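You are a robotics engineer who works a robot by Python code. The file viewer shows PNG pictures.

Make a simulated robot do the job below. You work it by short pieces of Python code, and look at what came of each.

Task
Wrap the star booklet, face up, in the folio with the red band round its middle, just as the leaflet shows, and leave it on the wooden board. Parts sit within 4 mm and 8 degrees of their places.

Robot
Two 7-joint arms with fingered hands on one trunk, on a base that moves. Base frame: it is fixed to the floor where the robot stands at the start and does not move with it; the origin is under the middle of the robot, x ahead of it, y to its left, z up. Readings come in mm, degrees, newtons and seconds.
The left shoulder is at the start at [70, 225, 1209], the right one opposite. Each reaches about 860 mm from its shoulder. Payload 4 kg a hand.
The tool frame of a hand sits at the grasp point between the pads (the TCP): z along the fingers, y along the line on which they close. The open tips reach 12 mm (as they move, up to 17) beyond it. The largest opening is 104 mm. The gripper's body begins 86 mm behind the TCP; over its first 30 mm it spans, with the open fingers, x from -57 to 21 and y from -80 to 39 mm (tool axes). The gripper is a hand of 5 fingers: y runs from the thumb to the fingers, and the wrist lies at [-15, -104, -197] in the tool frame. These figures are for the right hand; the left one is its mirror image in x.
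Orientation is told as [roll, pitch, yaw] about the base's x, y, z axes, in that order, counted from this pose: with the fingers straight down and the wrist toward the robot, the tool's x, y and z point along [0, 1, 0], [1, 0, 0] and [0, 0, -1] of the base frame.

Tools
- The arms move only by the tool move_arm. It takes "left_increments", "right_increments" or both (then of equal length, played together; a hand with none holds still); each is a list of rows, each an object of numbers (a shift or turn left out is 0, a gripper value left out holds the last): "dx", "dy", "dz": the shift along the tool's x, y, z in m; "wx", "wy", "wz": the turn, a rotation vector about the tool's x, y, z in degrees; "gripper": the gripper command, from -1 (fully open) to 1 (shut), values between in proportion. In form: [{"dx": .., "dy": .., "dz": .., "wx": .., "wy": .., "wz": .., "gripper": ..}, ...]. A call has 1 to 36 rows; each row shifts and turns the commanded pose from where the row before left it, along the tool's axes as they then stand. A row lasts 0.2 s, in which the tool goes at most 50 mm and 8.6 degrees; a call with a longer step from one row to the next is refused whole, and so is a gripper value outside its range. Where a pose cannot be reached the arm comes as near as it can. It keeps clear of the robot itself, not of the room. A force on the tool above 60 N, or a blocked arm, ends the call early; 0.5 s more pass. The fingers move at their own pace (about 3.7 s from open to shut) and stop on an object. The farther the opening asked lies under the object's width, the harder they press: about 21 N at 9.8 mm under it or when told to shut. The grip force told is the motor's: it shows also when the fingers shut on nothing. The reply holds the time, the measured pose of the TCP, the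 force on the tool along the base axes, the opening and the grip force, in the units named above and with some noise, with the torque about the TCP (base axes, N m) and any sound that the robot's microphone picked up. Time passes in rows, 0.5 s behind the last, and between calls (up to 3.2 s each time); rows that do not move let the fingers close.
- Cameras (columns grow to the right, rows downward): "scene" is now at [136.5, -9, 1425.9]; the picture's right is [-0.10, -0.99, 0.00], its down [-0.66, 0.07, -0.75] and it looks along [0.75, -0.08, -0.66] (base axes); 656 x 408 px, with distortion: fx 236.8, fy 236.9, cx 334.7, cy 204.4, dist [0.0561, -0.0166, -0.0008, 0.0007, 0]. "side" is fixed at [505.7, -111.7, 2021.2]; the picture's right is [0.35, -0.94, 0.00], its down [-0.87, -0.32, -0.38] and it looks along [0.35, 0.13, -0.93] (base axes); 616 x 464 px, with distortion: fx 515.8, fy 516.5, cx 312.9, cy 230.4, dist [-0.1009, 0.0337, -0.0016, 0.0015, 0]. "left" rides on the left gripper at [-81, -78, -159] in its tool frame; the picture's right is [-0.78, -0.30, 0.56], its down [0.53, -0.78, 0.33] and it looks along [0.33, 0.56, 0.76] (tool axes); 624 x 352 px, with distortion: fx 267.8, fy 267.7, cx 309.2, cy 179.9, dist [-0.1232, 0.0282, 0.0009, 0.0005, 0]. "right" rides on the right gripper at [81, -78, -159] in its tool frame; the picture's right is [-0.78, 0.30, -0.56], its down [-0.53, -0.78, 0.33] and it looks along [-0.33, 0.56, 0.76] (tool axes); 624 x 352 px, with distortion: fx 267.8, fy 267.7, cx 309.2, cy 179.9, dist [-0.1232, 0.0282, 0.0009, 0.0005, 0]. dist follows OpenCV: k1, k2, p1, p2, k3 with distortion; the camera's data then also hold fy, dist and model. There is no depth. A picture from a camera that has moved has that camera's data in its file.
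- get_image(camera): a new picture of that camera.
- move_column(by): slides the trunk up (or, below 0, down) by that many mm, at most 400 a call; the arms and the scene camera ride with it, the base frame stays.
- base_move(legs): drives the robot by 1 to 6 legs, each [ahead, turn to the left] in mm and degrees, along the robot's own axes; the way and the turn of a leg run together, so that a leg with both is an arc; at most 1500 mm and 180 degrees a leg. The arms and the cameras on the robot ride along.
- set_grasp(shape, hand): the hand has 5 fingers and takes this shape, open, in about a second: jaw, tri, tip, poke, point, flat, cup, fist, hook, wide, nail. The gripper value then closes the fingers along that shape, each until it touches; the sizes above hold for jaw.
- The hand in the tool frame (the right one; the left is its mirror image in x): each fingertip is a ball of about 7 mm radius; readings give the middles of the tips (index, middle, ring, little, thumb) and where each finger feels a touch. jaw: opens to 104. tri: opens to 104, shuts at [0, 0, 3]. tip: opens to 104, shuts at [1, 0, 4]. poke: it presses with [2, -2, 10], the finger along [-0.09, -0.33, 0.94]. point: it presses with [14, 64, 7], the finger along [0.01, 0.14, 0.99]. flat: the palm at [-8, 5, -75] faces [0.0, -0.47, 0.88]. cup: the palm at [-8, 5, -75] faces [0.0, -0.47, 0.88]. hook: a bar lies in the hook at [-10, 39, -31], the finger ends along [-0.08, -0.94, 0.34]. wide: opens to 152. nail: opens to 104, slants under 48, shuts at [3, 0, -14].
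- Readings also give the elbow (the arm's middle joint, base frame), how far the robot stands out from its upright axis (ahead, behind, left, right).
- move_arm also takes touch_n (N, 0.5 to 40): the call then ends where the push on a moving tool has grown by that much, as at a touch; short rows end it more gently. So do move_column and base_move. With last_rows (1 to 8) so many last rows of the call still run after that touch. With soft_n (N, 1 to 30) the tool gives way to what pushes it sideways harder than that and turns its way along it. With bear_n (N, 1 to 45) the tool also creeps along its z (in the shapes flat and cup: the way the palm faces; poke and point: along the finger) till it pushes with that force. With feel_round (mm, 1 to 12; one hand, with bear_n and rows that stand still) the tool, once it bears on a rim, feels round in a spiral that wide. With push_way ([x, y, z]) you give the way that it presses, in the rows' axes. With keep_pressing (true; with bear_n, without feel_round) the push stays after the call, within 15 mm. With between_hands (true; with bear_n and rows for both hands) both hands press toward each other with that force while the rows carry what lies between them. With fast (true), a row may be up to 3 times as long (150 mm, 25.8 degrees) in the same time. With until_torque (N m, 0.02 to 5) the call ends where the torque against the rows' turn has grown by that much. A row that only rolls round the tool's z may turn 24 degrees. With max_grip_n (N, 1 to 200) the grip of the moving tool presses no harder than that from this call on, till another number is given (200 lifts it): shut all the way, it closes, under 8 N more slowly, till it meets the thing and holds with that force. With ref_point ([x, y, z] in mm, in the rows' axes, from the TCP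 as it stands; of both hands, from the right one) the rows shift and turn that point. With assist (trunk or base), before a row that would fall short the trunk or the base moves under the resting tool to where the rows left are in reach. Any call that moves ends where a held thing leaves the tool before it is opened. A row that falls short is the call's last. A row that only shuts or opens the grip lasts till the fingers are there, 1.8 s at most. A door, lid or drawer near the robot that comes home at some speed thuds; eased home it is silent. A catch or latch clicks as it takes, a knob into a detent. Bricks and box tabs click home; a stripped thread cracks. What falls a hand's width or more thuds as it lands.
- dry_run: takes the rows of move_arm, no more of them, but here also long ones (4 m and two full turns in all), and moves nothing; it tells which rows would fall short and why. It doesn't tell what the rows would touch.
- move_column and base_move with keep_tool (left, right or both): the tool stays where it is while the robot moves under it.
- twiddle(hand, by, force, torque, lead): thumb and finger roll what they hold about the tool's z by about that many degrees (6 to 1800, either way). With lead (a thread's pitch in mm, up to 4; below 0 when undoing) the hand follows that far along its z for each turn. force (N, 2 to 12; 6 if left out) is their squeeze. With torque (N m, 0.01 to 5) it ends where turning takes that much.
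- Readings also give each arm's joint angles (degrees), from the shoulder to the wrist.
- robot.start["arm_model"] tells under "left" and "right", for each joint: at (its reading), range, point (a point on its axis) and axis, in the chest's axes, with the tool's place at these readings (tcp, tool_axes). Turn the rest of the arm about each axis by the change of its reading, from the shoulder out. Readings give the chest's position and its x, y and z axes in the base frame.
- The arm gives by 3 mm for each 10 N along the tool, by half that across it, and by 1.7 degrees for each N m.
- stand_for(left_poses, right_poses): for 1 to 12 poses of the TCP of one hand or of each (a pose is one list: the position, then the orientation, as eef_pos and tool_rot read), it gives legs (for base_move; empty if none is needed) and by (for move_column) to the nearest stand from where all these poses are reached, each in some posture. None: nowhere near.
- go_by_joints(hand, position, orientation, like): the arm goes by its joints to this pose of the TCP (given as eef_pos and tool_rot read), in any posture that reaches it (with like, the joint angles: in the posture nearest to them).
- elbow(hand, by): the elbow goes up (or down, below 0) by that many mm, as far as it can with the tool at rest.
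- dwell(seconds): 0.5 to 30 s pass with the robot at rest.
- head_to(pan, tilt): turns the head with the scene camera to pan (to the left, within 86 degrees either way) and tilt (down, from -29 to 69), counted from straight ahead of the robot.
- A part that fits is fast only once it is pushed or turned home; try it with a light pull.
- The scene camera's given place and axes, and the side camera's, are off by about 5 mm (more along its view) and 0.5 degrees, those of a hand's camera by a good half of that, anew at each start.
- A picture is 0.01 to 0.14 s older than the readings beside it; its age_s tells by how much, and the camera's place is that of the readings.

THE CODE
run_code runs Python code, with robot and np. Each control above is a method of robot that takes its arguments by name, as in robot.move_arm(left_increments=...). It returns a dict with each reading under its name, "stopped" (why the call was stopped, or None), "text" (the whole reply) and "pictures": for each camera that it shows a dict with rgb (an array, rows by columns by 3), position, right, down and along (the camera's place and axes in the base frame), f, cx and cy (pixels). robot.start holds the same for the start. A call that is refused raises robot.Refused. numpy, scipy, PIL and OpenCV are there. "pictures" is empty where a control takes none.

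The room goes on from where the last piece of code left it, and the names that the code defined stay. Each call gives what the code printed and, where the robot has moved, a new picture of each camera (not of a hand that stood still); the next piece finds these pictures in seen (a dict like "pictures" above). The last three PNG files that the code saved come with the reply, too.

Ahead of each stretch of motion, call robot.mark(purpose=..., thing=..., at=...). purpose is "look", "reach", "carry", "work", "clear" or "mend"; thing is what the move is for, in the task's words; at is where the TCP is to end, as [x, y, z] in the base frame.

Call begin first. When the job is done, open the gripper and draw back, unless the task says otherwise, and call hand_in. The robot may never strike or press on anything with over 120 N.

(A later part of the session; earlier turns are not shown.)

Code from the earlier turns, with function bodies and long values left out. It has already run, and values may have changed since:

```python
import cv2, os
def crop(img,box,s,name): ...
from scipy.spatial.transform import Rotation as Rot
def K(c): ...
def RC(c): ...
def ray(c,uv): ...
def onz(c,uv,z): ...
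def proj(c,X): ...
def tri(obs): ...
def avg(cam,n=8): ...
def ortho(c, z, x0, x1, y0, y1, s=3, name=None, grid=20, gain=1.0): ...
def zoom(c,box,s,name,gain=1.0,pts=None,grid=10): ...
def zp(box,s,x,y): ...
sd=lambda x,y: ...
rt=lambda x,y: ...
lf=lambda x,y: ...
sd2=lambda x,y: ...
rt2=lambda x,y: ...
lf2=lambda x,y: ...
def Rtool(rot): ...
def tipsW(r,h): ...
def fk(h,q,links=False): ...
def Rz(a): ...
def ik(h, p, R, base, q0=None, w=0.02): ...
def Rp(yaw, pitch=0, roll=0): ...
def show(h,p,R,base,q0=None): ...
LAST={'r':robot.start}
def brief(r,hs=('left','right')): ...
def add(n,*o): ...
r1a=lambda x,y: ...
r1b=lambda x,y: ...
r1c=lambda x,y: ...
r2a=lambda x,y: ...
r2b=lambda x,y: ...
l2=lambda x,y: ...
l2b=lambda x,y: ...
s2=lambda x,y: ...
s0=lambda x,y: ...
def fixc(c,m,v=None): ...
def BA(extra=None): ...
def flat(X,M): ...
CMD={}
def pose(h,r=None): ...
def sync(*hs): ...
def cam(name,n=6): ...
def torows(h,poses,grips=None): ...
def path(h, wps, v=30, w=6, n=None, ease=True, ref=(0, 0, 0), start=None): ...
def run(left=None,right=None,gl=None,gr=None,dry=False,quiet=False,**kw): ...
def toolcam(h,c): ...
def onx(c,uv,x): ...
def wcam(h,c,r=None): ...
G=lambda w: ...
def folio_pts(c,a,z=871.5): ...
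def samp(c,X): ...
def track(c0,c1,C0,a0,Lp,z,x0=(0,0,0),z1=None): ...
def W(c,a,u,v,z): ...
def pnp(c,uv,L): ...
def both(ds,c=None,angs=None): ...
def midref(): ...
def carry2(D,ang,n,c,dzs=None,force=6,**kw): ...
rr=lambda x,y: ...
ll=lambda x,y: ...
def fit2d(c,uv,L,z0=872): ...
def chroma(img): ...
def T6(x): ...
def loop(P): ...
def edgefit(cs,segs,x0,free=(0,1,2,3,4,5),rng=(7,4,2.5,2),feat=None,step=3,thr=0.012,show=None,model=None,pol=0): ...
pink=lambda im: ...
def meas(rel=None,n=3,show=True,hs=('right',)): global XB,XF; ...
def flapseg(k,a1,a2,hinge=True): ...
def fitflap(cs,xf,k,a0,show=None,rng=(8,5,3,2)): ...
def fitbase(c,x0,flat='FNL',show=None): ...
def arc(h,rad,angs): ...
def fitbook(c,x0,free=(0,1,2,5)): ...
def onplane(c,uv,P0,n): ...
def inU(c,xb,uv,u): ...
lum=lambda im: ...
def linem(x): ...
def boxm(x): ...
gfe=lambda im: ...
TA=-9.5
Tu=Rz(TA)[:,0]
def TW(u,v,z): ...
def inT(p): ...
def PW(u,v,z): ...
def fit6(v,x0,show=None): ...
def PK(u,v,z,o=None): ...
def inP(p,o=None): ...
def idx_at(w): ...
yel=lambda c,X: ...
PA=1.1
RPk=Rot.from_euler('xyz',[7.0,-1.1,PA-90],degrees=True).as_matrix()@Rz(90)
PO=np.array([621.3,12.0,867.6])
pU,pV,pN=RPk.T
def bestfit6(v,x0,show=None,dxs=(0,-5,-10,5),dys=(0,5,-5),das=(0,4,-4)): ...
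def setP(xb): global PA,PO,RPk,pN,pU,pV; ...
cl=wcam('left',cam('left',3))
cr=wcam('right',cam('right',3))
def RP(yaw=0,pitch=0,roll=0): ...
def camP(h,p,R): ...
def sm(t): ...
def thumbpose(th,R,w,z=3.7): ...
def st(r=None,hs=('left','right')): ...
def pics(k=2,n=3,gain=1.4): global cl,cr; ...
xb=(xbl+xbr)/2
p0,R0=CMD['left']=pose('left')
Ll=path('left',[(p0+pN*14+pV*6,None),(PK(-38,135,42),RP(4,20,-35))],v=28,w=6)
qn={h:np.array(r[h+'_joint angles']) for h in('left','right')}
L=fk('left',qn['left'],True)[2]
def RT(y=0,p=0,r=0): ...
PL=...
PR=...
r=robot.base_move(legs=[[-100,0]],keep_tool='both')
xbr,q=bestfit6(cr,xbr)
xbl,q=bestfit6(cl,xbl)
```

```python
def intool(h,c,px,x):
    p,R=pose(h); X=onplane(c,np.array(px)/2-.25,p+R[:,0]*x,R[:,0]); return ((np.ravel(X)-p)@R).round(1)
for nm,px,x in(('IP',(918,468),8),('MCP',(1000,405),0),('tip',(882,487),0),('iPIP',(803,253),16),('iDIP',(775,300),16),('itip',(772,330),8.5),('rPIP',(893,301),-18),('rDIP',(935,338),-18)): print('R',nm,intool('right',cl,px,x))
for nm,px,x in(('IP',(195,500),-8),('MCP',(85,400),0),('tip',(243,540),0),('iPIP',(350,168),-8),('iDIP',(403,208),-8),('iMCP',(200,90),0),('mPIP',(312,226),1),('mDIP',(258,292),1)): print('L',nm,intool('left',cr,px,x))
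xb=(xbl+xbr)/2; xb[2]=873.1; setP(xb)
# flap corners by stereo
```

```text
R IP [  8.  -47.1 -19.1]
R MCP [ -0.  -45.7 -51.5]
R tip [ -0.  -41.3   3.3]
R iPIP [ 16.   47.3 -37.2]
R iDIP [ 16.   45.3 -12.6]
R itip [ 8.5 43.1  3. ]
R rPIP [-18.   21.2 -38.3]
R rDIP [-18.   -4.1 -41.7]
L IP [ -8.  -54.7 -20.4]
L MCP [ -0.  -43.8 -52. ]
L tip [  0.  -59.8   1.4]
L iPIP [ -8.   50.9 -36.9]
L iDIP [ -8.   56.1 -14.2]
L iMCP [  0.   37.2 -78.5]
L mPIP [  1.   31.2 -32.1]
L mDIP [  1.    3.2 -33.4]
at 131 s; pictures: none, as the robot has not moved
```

```python
def sweep(sg,phis,w=40,roll0=25,roll1=44,pitch1=0,U0=-40,U1=-20,l1=37.5,yaw1=0,zend=21.5):
    # sg=+1 left flap, -1 right flap
    out=[];inf=[]
    for ph in phis:
        a1=np.interp(ph,[0,90,180],[0,50,90]); f=np.radians(ph); a=np.radians(a1)
        l=np.interp(ph,[0,100,180],[47,l1,l1]); off=np.interp(ph,[0,25,90,180],[12,8,9.5,zend-10.5])
        B=np.array([54.5+10.5*np.cos(a),10.5*np.sin(a)]); e=np.array([np.cos(f),np.sin(f)]); n=np.array([np.sin(f),-np.cos(f)])
        c=B+l*e+off*n; U=np.interp(ph,[20,110],[U0,U1])
        R=RP(sg*np.interp(ph,[50,150],[8,yaw1]),np.interp(ph,[45,160],[32,pitch1]),-sg*np.interp(ph,[10,120],[roll0,roll1]))
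        out.append(thumbpose(PK(U,sg*c[0],c[1]),R,w)); inf.append((B,e,n))
    return out,inf
def fdist(P,sg,B,e,n):
    q=inP(P); d=np.array([sg*q[1],q[2]])-B; l=d@e; h=d@n
    poly=np.array([(-70,0),(-70,31),(-40,53.8),(40,53.8),(70,31),(70,0)],np.float32)
    o=-cv2.pointPolygonTest(poly,(float(q[0]),float(l)),True)
    return round(h,1),round(o,1)
phis=[0,10,22,35,48,62,76,90,104,118,132,145,157,168,176,180]
Sw,inf=sweep(1,phis)
HP={'IP':(0,-42,-16),'idx':(0,27.5,4),'iDIP':(0,37,-11),'mPIP':(9,31,-32)}
for ph,(p,R),i in zip(phis,Sw,inf):
    print(ph,inP(p+R@[0,-28.5,3.7]),{k:fdist(p+R@np.array(v,float),1,*i) for k,v in HP.items()},inT(p+R@[0,27.5,4]))
Ra=RP(8,32,-25)
A1=thumbpose(PK(-62,122,20),Ra,40); A2=thumbpose(PK(-57,121,-10),Ra,40)
Ll=path('left',[(PK(-30,115,48),RP(5,24,-30)),A1,A2],v=14,w=3.5); print(len(Ll))
print(inP(camP('left',*Sw[-1])),inP(camP('right',*pose('right'))))
run(left=Ll+Sw,gl=G(40),dry=True);
```

```text
0 [-40. 112. -12.] {'IP': (np.float64(3.3), 8.8), 'idx': (np.float64(-14.7), 12.1), 'iDIP': (np.float64(-30.8), 19.6), 'mPIP': (np.float64(-40.2), 31.5)} [570.3 246.7 878.4]
10 [-40.  112.1  -1.2] {'IP': (np.float64(2.1), 9.2), 'idx': (np.float64(-12.5), 15.6), 'iDIP': (np.float64(-27.1), 25.7), 'mPIP': (np.float64(-34.4), 39.0)} [569.1 246.8 889.1]
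22 [-39.6 109.6  11.2] {'IP': (np.float64(1.0), 9.6), 'idx': (np.float64(-8.4), 19.4), 'iDIP': (np.float64(-20.0), 32.7), 'mPIP': (np.float64(-23.7), 47.5)} [568.5 245.4 901. ]
35 [-36.7 104.9  21.8] {'IP': (np.float64(2.4), 8.3), 'idx': (np.float64(-0.8), 21.7), 'iDIP': (np.float64(-8.5), 37.6), 'mPIP': (np.float64(-8.2), 52.8)} [571.  242.6 911.4]
48 [-33.8  98.6  30.5] {'IP': (np.float64(4.4), 6.7), 'idx': (np.float64(8.2), 21.3), 'iDIP': (np.float64(5.0), 38.7), 'mPIP': (np.float64(9.3), 53.3)} [574.8 238.2 919.5]
62 [-30.7  90.3  38.1] {'IP': (np.float64(7.7), 5.4), 'idx': (np.float64(16.8), 15.4), 'iDIP': (np.float64(18.8), 33.0), 'mPIP': (np.float64(27.6), 47.0)} [582.3 230.4 924.4]
76 [-27.6  80.8  43.4] {'IP': (np.float64(11.9), 2.9), 'idx': (np.float64(22.7), 7.5), 'iDIP': (np.float64(29.5), 23.8), 'mPIP': (np.float64(42.9), 35.7)} [590.3 220.9 927.3]
90 [-24.4  70.7  46.5] {'IP': (np.float64(16.7), -0.8), 'idx': (np.float64(25.5), -1.0), 'iDIP': (np.float64(36.6), 12.5), 'mPIP': (np.float64(53.7), 20.7)} [598.6 210.5 927.9]
104 [-21.3  60.7  47.5] {'IP': (np.float64(21.1), -5.7), 'idx': (np.float64(25.2), -8.7), 'iDIP': (np.float64(39.5), 0.9), 'mPIP': (np.float64(59.2), 4.3)} [606.9 199.6 926.6]
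118 [-20.   50.6  47.1] {'IP': (np.float64(25.0), -9.9), 'idx': (np.float64(22.6), -14.0), 'iDIP': (np.float64(38.6), -6.9), 'mPIP': (np.float64(59.4), -11.1)} [613.5 187.6 923.8]
132 [-20.   40.8  44.5] {'IP': (np.float64(27.6), -14.0), 'idx': (np.float64(18.5), -16.1), 'iDIP': (np.float64(34.8), -11.0), 'mPIP': (np.float64(55.2), -22.5)} [618.7 175.1 919. ]
145 [-20.   32.6  40.2] {'IP': (np.float64(28.8), -18.2), 'idx': (np.float64(14.4), -16.2), 'iDIP': (np.float64(29.8), -13.2), 'mPIP': (np.float64(48.7), -22.0)} [623.3 164.  912.5]
157 [-20.   26.   34.8] {'IP': (np.float64(28.8), -22.3), 'idx': (np.float64(11.1), -15.6), 'iDIP': (np.float64(25.2), -14.3), 'mPIP': (np.float64(41.5), -16.0)} [626.9 155.2 905.1]
168 [-20.   21.   28.8] {'IP': (np.float64(27.5), -25.2), 'idx': (np.float64(10.5), -15.2), 'iDIP': (np.float64(23.3), -15.9), 'mPIP': (np.float64(36.3), -11.0)} [629.2 150.  898.8]
176 [-20.   18.2  24. ] {'IP': (np.float64(26.0), -24.8), 'idx': (np.float64(10.7), -15.3), 'iDIP': (np.float64(22.2), -17.2), 'mPIP': (np.float64(32.5), -7.6)} [630.5 147.2 894.1]
180 [-20.   17.   21.5] {'IP': (np.float64(25.2), -23.8), 'idx': (np.float64(10.8), -15.2), 'iDIP': (np.float64(21.6), -17.8), 'mPIP': (np.float64(30.4), -6.2)} [631.2 146.1 891.7]
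15
[-69.5  71.8 194.8] [-86.7  -7.1 195. ]
every row is in reach
left fingertips at the last pose, as now bent (base frame): [[676.0, 45.0, 896.0], [607.0, 78.0, 917.0], [602.0, 94.0, 910.0], [599.0, 107.0, 906.0], [560.0, 30.0, 883.0]]
at 133 s; pictures: scene, side
```

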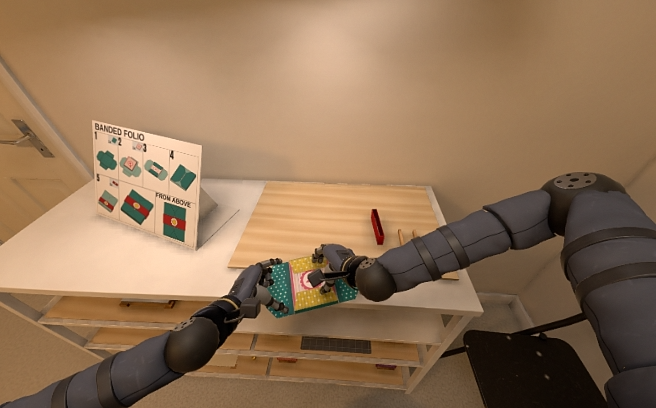

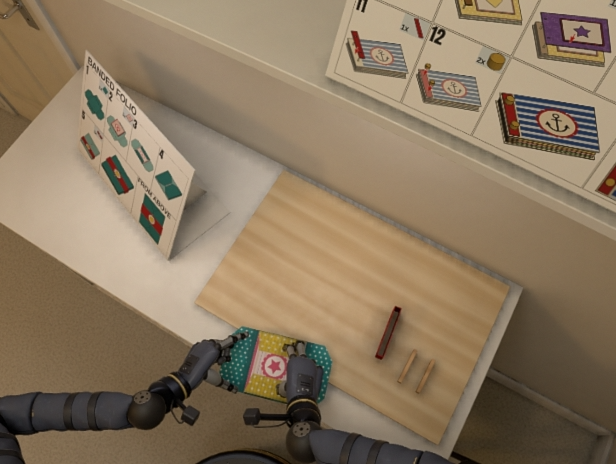

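```python
robot.mark(purpose='reach',thing='left long flap of the folio',at=Ll[-1][0].round().tolist())
r=run(left=Ll,gl=G(40)); st()
pics()
print(fit6(cr,xbr),bestfit6(cl,xbl))
pts=np.array([PK(u,v,0) for u,v in((-40,119),(40,119),(-70,96),(-70,55))]+[tipsW(r,'left')[4],PK(-41,114,-12)])
zoom(cl,(160,100,520,352),3,'l.png',1.5,pts); zoom(cr,(0,100,360,352),3,'r.png',1.5,pts+[0,0,2]);
```

```text
t 137.3 stopped None {'right_still pressing with': 6, 'right_touch': [None, [-12.2, 38.6, 11.9], None, None, [-5.4, -45.5, 10.6]], "left joints allow a turn about the tool's z of": [140.0, -110.0]}
  left [562.4, 144.3, 865.6] [-33.8, -33.4, 32.6] F [0.0, -0.1, -0.5] T [-0.02, -0.01, 0.02] w 40.4 gf 0.0 tip
    q [4.6, 43.9, -63.7, 128.0, -54.7, -74.9, 116.0] elb [233.6, 442.8, 961.7] tips [[0.0, 26.2, 4.0], [8.8, -3.9, -46.2], [25.3, -7.2, -55.0], [38.0, -9.2, -62.0], [-0.5, -28.0, 3.2]]
left idx [-13.3 139.3  15.8] mid [-67.6 151.1  36.3] thumb [-57.6 120.5  -9.2] F_P [-0.07 -0.08 -0.5 ] T_P [-0.02 -0.01  0.02] touch None
right idx [ 40.9 -15.2  23.6] mid [ 40.4 -31.3  17.1] thumb [-41.3 -20.5  16. ] F_P [ 0.08 -0.51  5.81] T_P [ 0.    0.17 -0.  ] touch [None, [-12.2, 38.6, 11.9], None, None, [-5.4, -45.5, 10.6]]
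(array([614.96,  18.65, 874.99,   6.41,  -1.74, -83.03]), (127, 247, 0.07)) (array([615.04,  18.43, 872.98,   6.17,  -1.92, -82.93]), (138, 247, 0.16))
at 137 s; pictures: scene, left, side, l.png, r.png
```

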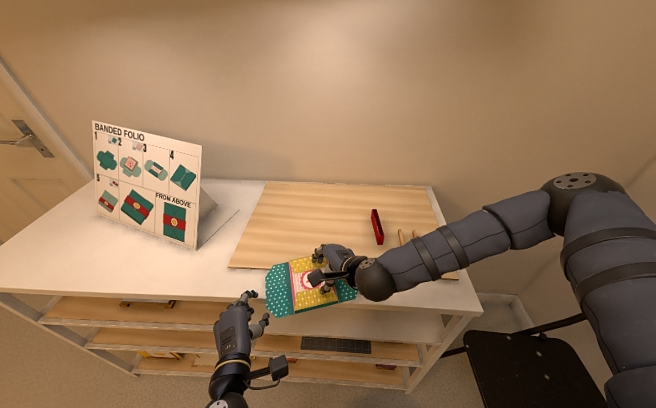

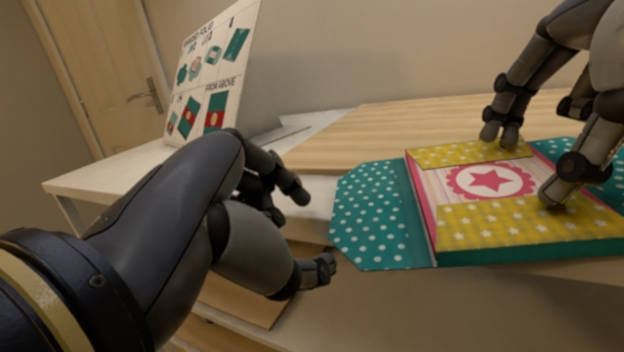

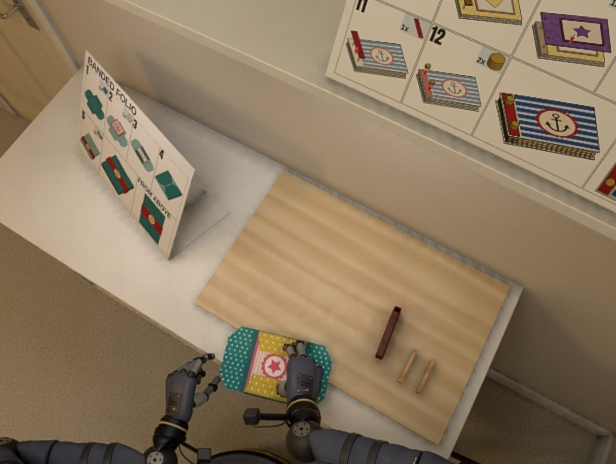

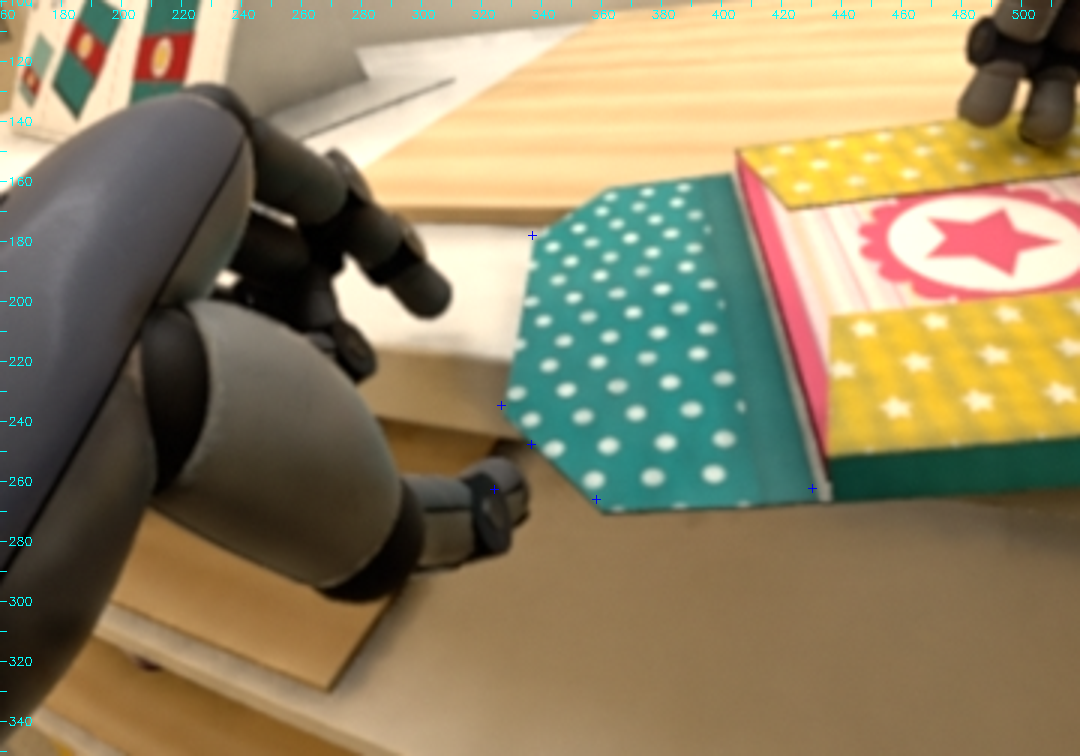

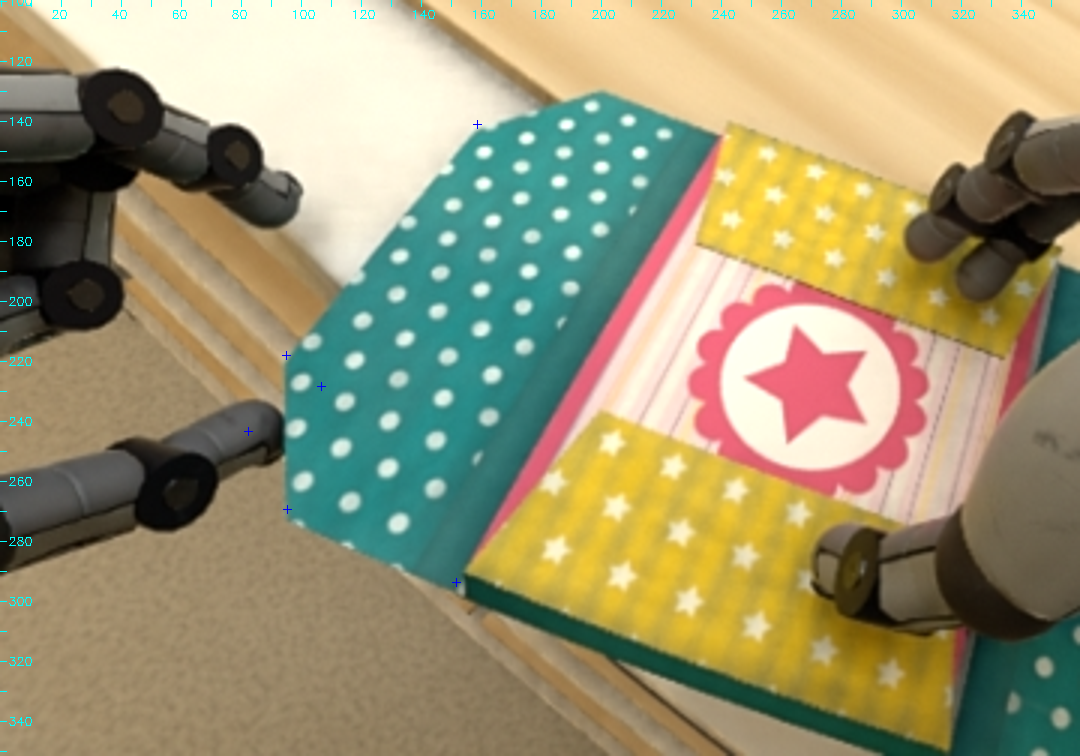

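```python
Sw,inf=sweep(1,phis,U0=-42.5,U1=-21)
Ll=[thumbpose(PK(-50,117,-12),Ra,40)]+Sw[:9]
robot.mark(purpose='work',thing='left long flap of the folio',at=Sw[-1][0].round().tolist())
r=run(left=Ll); st()
pics()
print(fit6(cr,xbr))
```

```text
t 140.4 stopped None {'left_touch': [None, None, None, None, [-4.2, -31.3, 13.1]], 'right_still pressing with': 6, 'right_touch': [None, [-13.1, 39.3, 12.3], None, None, [-5.1, -44.9, 10.8]], "left joints allow a turn about the tool's z of": [310.0, -80.0]}
  left [603.9, 88.3, 918.7] [-45.7, -17.0, 22.1] F [-0.3, -0.2, -0.8] T [0.03, 0.02, -0.03] w 40.8 gf 0.0 tip
    q [18.4, 47.9, -57.8, 132.2, -20.1, -57.8, 114.9] elb [289.2, 461.2, 989.5] tips [[0.0, 26.2, 4.0], [8.8, -3.9, -46.2], [25.3, -7.2, -55.0], [38.0, -9.2, -62.0], [-0.5, -28.0, 3.2]]
left idx [29. 73. 56.] mid [-15.5 103.4  80.5] thumb [-22.8  60.2  46.1] F_P [-0.41 -0.14 -0.76] T_P [ 0.03  0.02 -0.03] touch [None, None, None, None, [-4.2, -31.3, 13.1]]
right idx [ 40.9 -15.2  23.6] mid [ 39.4 -30.6  16.2] thumb [-41.3 -20.5  16. ] F_P [ 0.16 -1.03  6.19] T_P [-0.01  0.11  0.07] touch [None, [-13.1, 39.3, 12.3], None, None, [-5.1, -44.9, 10.8]]
(array([614.91,  18.58, 875.06,   6.21,  -1.62, -83.01]), (127, 247, 0.07))
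at 140 s; pictures: scene, left, side, l.png, r.png
```

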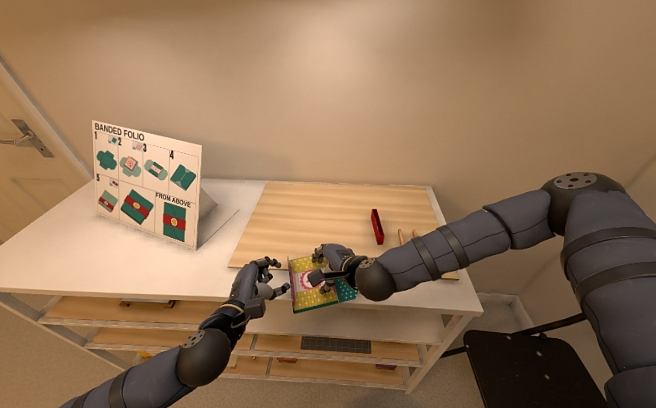

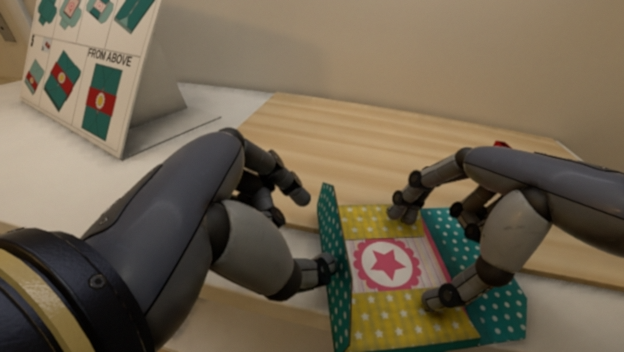

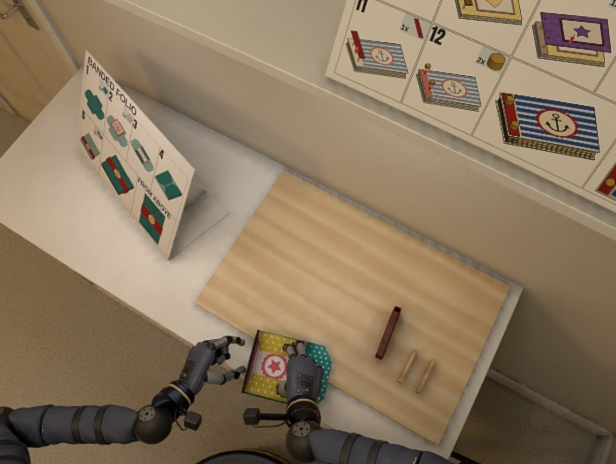

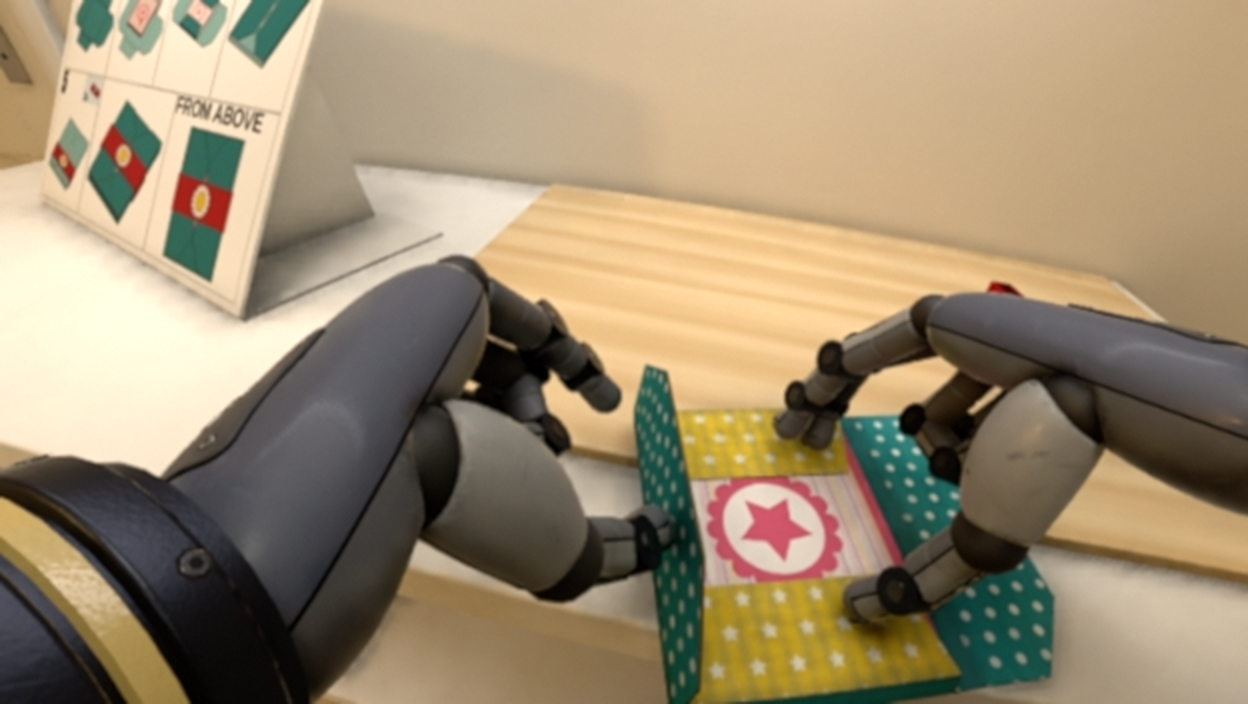

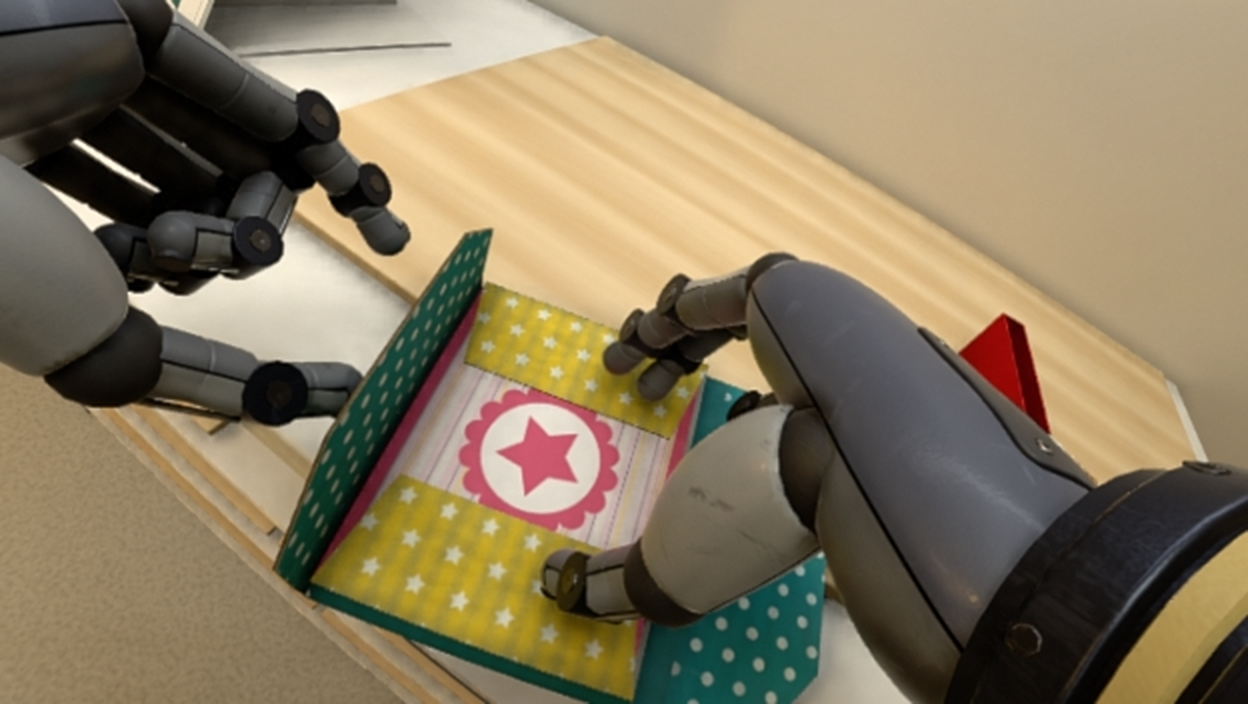

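```python
Ll=Sw[9:]+[Sw[-1]]*2
robot.mark(purpose='work',thing='left long flap of the folio',at=Sw[-1][0].round().tolist())
r=run(left=Ll); st()
pics()
pts=np.array([PK(u-2,v,10.5) for u,v in((-40,0.7),(40,0.7),(-70,23.5),(-70,54.5),(70,23.5),(70,54.5))]+[PK(-72,54.5,0),PK(-72,-54.5,0)])
zoom(cl,(200,110,500,352),4,'l.png',1.5,pts); zoom(cr,(120,110,420,352),4,'r.png',1.5,pts+[0,0,2]);
```

```text
t 142.5 stopped None {'left_mean force': [0.12, 0.4, 0.5], 'left_touch': [None, None, None, None, [4.9, -30.6, 10.4]], 'right_mean force': [-0.85, -0.39, 5.38], 'right_still pressing with': 6, 'right_touch': [None, [-12.8, 39.2, 11.9], None, None, [-4.8, -44.0, 10.8]], "left joints allow a turn about the tool's z of": [330.0, -120.0]}
  left [619.1, 39.2, 889.8] [-45.9, -6.3, 7.2] F [0.7, 0.1, 1.1] T [-0.01, 0.0, 0.0] w 41.2 gf 0.1 tip
    q [31.0, 45.9, -63.7, 121.6, 5.8, -43.4, 104.1] elb [338.0, 450.8, 1004.6] tips [[0.0, 26.2, 4.0], [8.8, -3.9, -46.2], [25.3, -7.2, -55.0], [38.0, -9.2, -62.0], [-0.3, -29.3, 3.2]]
left idx [34.8 16.7 19.6] mid [ 4.6 58.  49.5] thumb [-20.7  17.1  20.3] F_P [0.22 0.37 0.49] T_P [-0.01  0.    0.  ] touch [None, None, None, None, [4.9, -30.6, 10.4]]
right idx [ 40.9 -15.2  23.6] mid [ 39.4 -30.6  16.2] thumb [-41.3 -20.5  16. ] F_P [-0.31 -0.44  5.43] T_P [-0.01  0.13  0.01] touch [None, [-12.8, 39.2, 11.9], None, None, [-4.8, -44.0, 10.8]]
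at 143 s; pictures: scene, left, side, l.png, r.png
```

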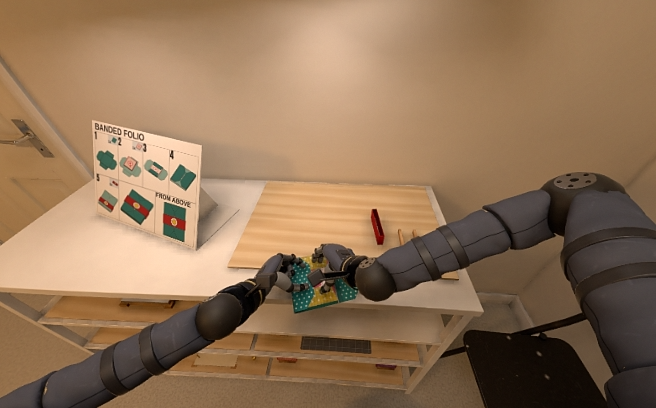

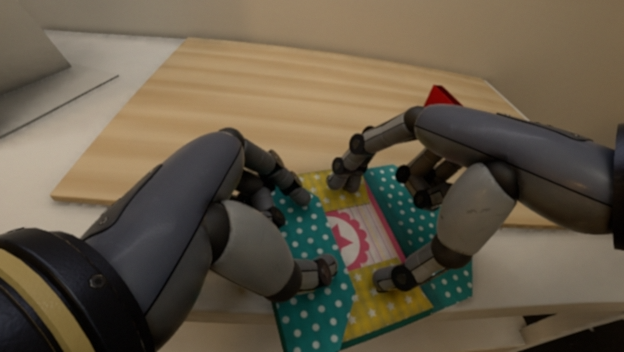

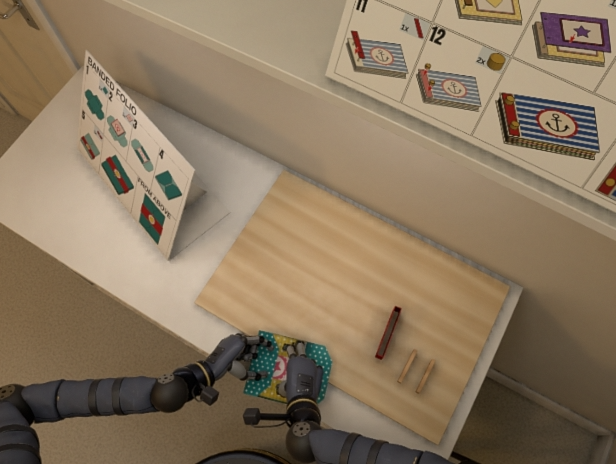

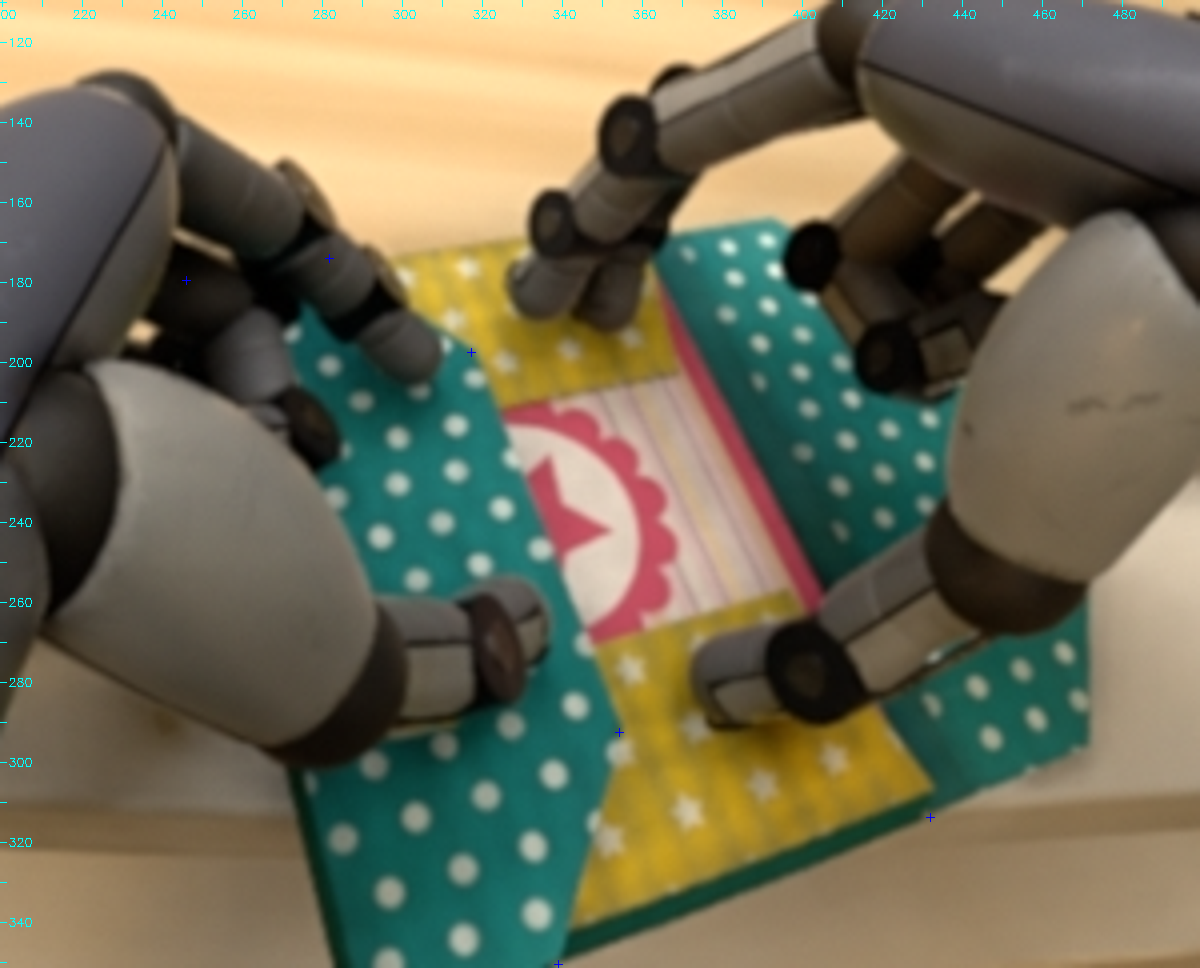

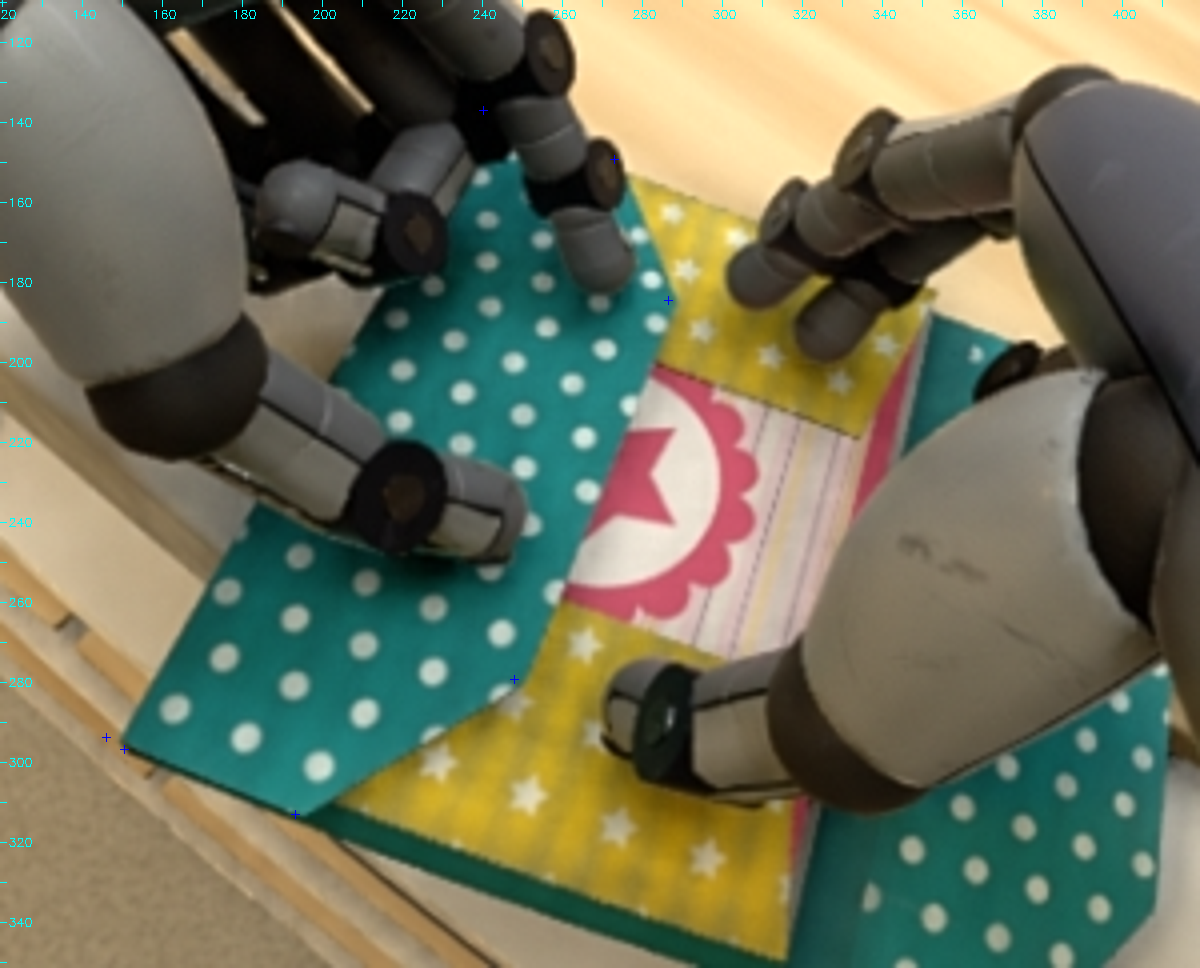

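```python
p,R=CMD['left']; R2=RP(0,-1,-44); th=p+R@[0,-28.5,3.7]
Ll=[thumbpose(th-pN*d,R2,40) for d in(1,1.8,1.8,1.8,1.8)]
r=run(left=Ll,bear_n=6,keep_pressing=True,push_way=(R2.T@-pN).tolist()); st()
pics(n=5)
def ln(u,z,v0=-40,v1=330,s=15): return [TW(u,v,z) for v in np.arange(v0,v1,s)]
zoom(cl,(0,150,624,352),2,'l.png',1.5,np.array(ln(630,869.2)+ln(555,861.2)))
zoom(cr,(0,50,300,352),4,'r.png',1.5,np.array(ln(630,871.2)+ln(555,863.2)));
```

```text
t 143.7 stopped None {'left_mean force': [-0.76, 1.22, 6.31], 'left_still pressing with': 6, 'left_touch': [[5.0, 29.3, 11.4], None, None, None, [4.2, -29.9, 11.3]], 'right_mean force': [-0.27, -0.7, 6.61], 'right_still pressing with': 6, 'right_touch': [None, [-12.9, 38.5, 12.6], None, None, [-4.2, -44.1, 11.4]], "left joints allow a turn about the tool's z of": [330.0, -120.0]}
  left [618.6, 38.5, 887.8] [-46.1, -5.7, 6.4] F [-0.8, 2.2, 7.5] T [0.0, -0.04, -0.03] w 41.2 gf 0.0 tip
    q [31.7, 46.1, -64.1, 120.8, 7.5, -41.9, 103.3] elb [341.1, 452.7, 1009.7] tips [[0.0, 26.2, 4.0], [8.8, -3.9, -46.2], [25.3, -7.2, -55.0], [38.0, -9.2, -62.0], [-0.8, -27.7, 3.1]]
left idx [33.9 15.8 17.4] mid [ 4.7 57.6 47.4] thumb [-20.   16.6  19.1] F_P [0.09 1.11 6.37] T_P [-0.01 -0.04 -0.03] touch [[5.0, 29.3, 11.4], None, None, None, [4.2, -29.9, 11.3]]
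right idx [ 40.4 -15.   23.5] mid [ 40.2 -30.7  15.7] thumb [-41.8 -20.3  16. ] F_P [ 0.36 -0.86  6.59] T_P [-0.02  0.22  0.06] touch [None, [-12.9, 38.5, 12.6], None, None, [-4.2, -44.1, 11.4]]
at 144 s; pictures: scene, side, l.png, r.png
```

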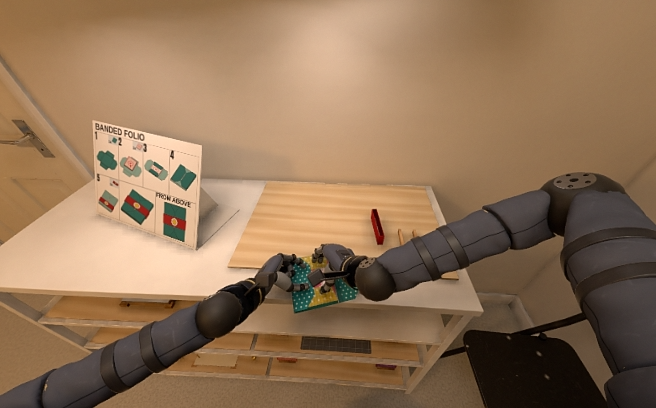

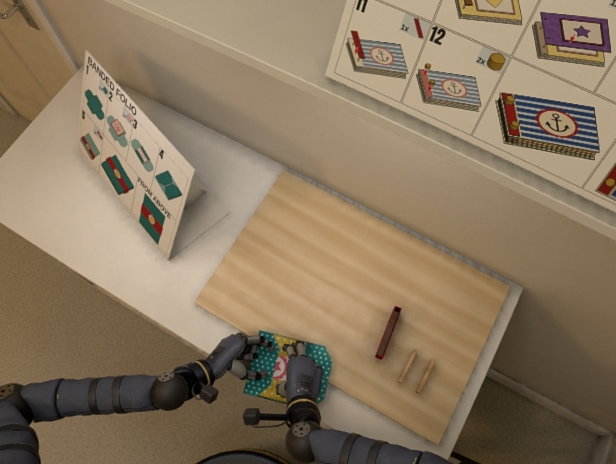

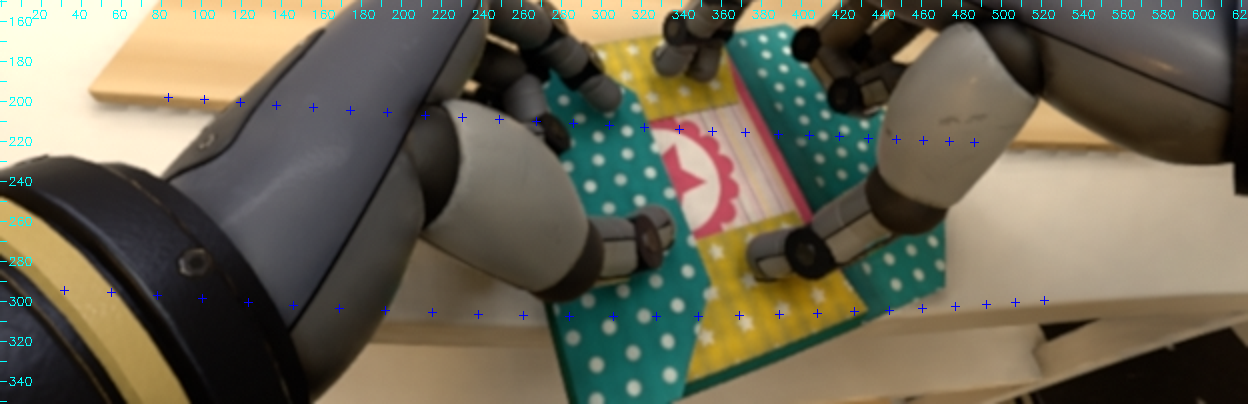

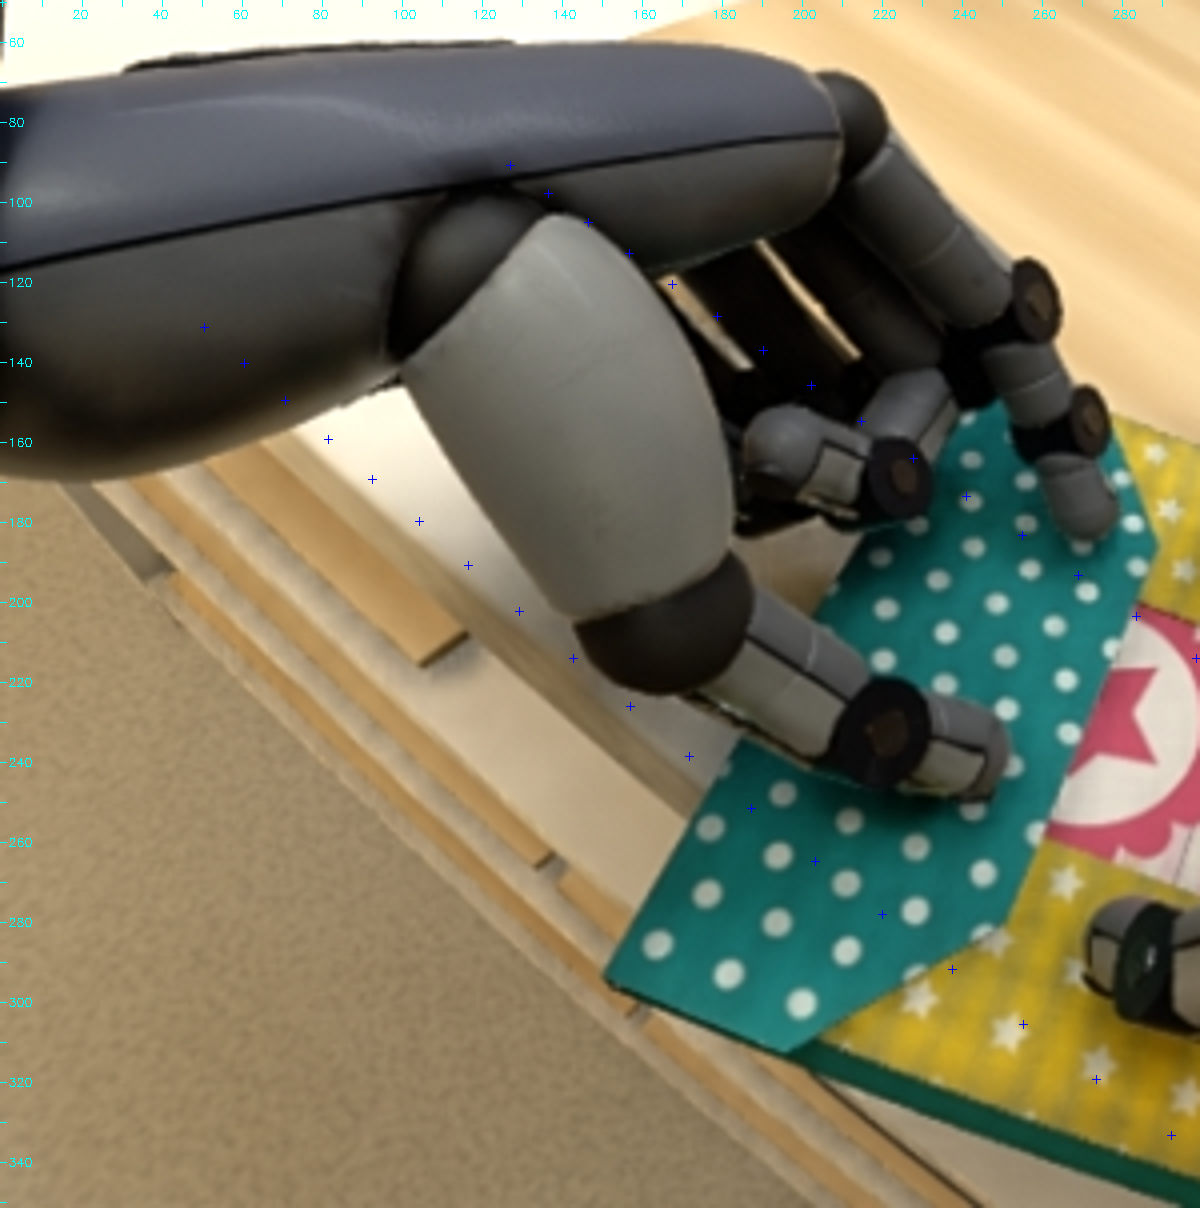

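```python
sync()
def shiftP(hs,dP,ang,n):
    out={}
    for h in hs:
        p,R=CMD[h]; L=[]
        for i in range(1,n+1):
            t=sm(i/n)*.5+.5*i/n; Q=Rot.from_rotvec(pN*np.radians(ang)*t).as_matrix()
            L.append((PO+Q@(p-PO)+dP*t,Q@R))
        out[h]=L
    return out
su=Tu-pN*(Tu@pN); su/=np.linalg.norm(su); print(inT(PO),PA,su)
dP=su*(577.5-inT(PO)[0])/(su@Tu); ang=TA-PA
D=shiftP(('left','right'),dP,ang,12)
rd=run(**D,dry=True)
if 'every row is in reach' in rd['text']:
    robot.mark(purpose='carry',thing='folio with the booklet',at=D['right'][-1][0].round().tolist())
    for h in D: D[h]+=[D[h][-1]]*2
    r=run(**D); st()
    Q=Rot.from_rotvec(pN*np.radians(ang)).as_matrix(); POe=PO+dP; RPe=Q@RPk
    pics(n=5)
    pts=np.array([POe+RPe@[u-2,v,z] for u,v,z in((-40,0.7,9),(40,0.7,9),(-70,23.5,10),(-70,54.5,10.5),(70,23.5,10),(70,54.5,10.5),(-70,-54.5,0),(70,-54.5,0),(70,-96,0),(-70,-96,0))])
    zoom(cl,(200,110,500,352),4,'l.png',1.5,pts); zoom(cr,(120,110,420,352),4,'r.png',1.5,pts+[0,0,2]);
```

```text
[604.1 119.8 867.1] 7.045000000000002 [ 0.9800178  -0.16425065  0.11219105]
every row is in reach
left fingertips at the last pose, as now bent (base frame): [[624.0, 33.0, 883.0], [598.0, 80.0, 910.0], [598.0, 97.0, 905.0], [599.0, 111.0, 901.0], [570.0, 42.0, 879.0]]
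right fingertips at the last pose, as now bent (base frame): [[625.0, 2.0, 889.0], [622.0, -14.0, 882.0], [561.0, -42.0, 924.0], [558.0, -54.0, 925.0], [544.0, 9.0, 873.0]]
t 145.6 stopped stopped in row 5 (right hand): the held thing left the tool; the commanded pose is now the measured one {'left_touch': [None, None, None, None, [5.5, -31.3, 11.1]], "left joints allow a turn about the tool's z of": [330.0, -120.0], "right joints allow a turn about the tool's z of": [90.0, -350.0], 'stopped in row 5 (right hand)': 'the held thing left the tool; the commanded pose is now the measured one'}
  left [614.2, 37.7, 888.8] [-45.7, -5.9, 1.5] F [0.1, 0.7, 2.0] T [0.01, 0.03, -0.02] w 37.5 gf 0.1 tip
    q [34.7, 48.4, -66.4, 120.2, 13.0, -37.2, 98.9] elb [344.8, 461.4, 1021.7] tips [[0.0, 26.2, 4.6], [8.8, -3.9, -46.2], [25.3, -7.2, -55.0], [38.0, -9.2, -62.0], [0.5, -28.7, 2.4]]
  right [608.5, -3.9, 889.1] [21.1, -9.2, 1.1] F [0.2, 0.4, 1.0] T [0.02, 0.03, 0.03] w 70.1 gf 0.1 tri
    q [86.3, 29.4, -119.3, 122.7, 13.5, -64.4, 128.1] elb [500.0, -371.3, 1183.9] tips [[9.1, 40.7, 3.8], [-9.0, 40.4, 4.5], [-24.7, -6.6, -55.4], [-37.3, -8.4, -61.6], [-0.5, -44.8, 2.5]]
left idx [29.2 12.8 18.5] mid [ 3.6 57.5 48.7] thumb [-25.3  20.2  20.2] F_P [0.4  0.62 1.99] T_P [ 0.01  0.03 -0.02] touch [None, None, None, None, [5.5, -31.3, 11.1]]
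right idx [ 34.1 -16.5  24.2] mid [ 32.4 -32.9  16.7] thumb [-51.7 -16.7  17.5] F_P [0.36 0.34 0.98] T_P [0.03 0.03 0.03] touch None
at 146 s; pictures: scene, right, left, side, l.png, r.png
```

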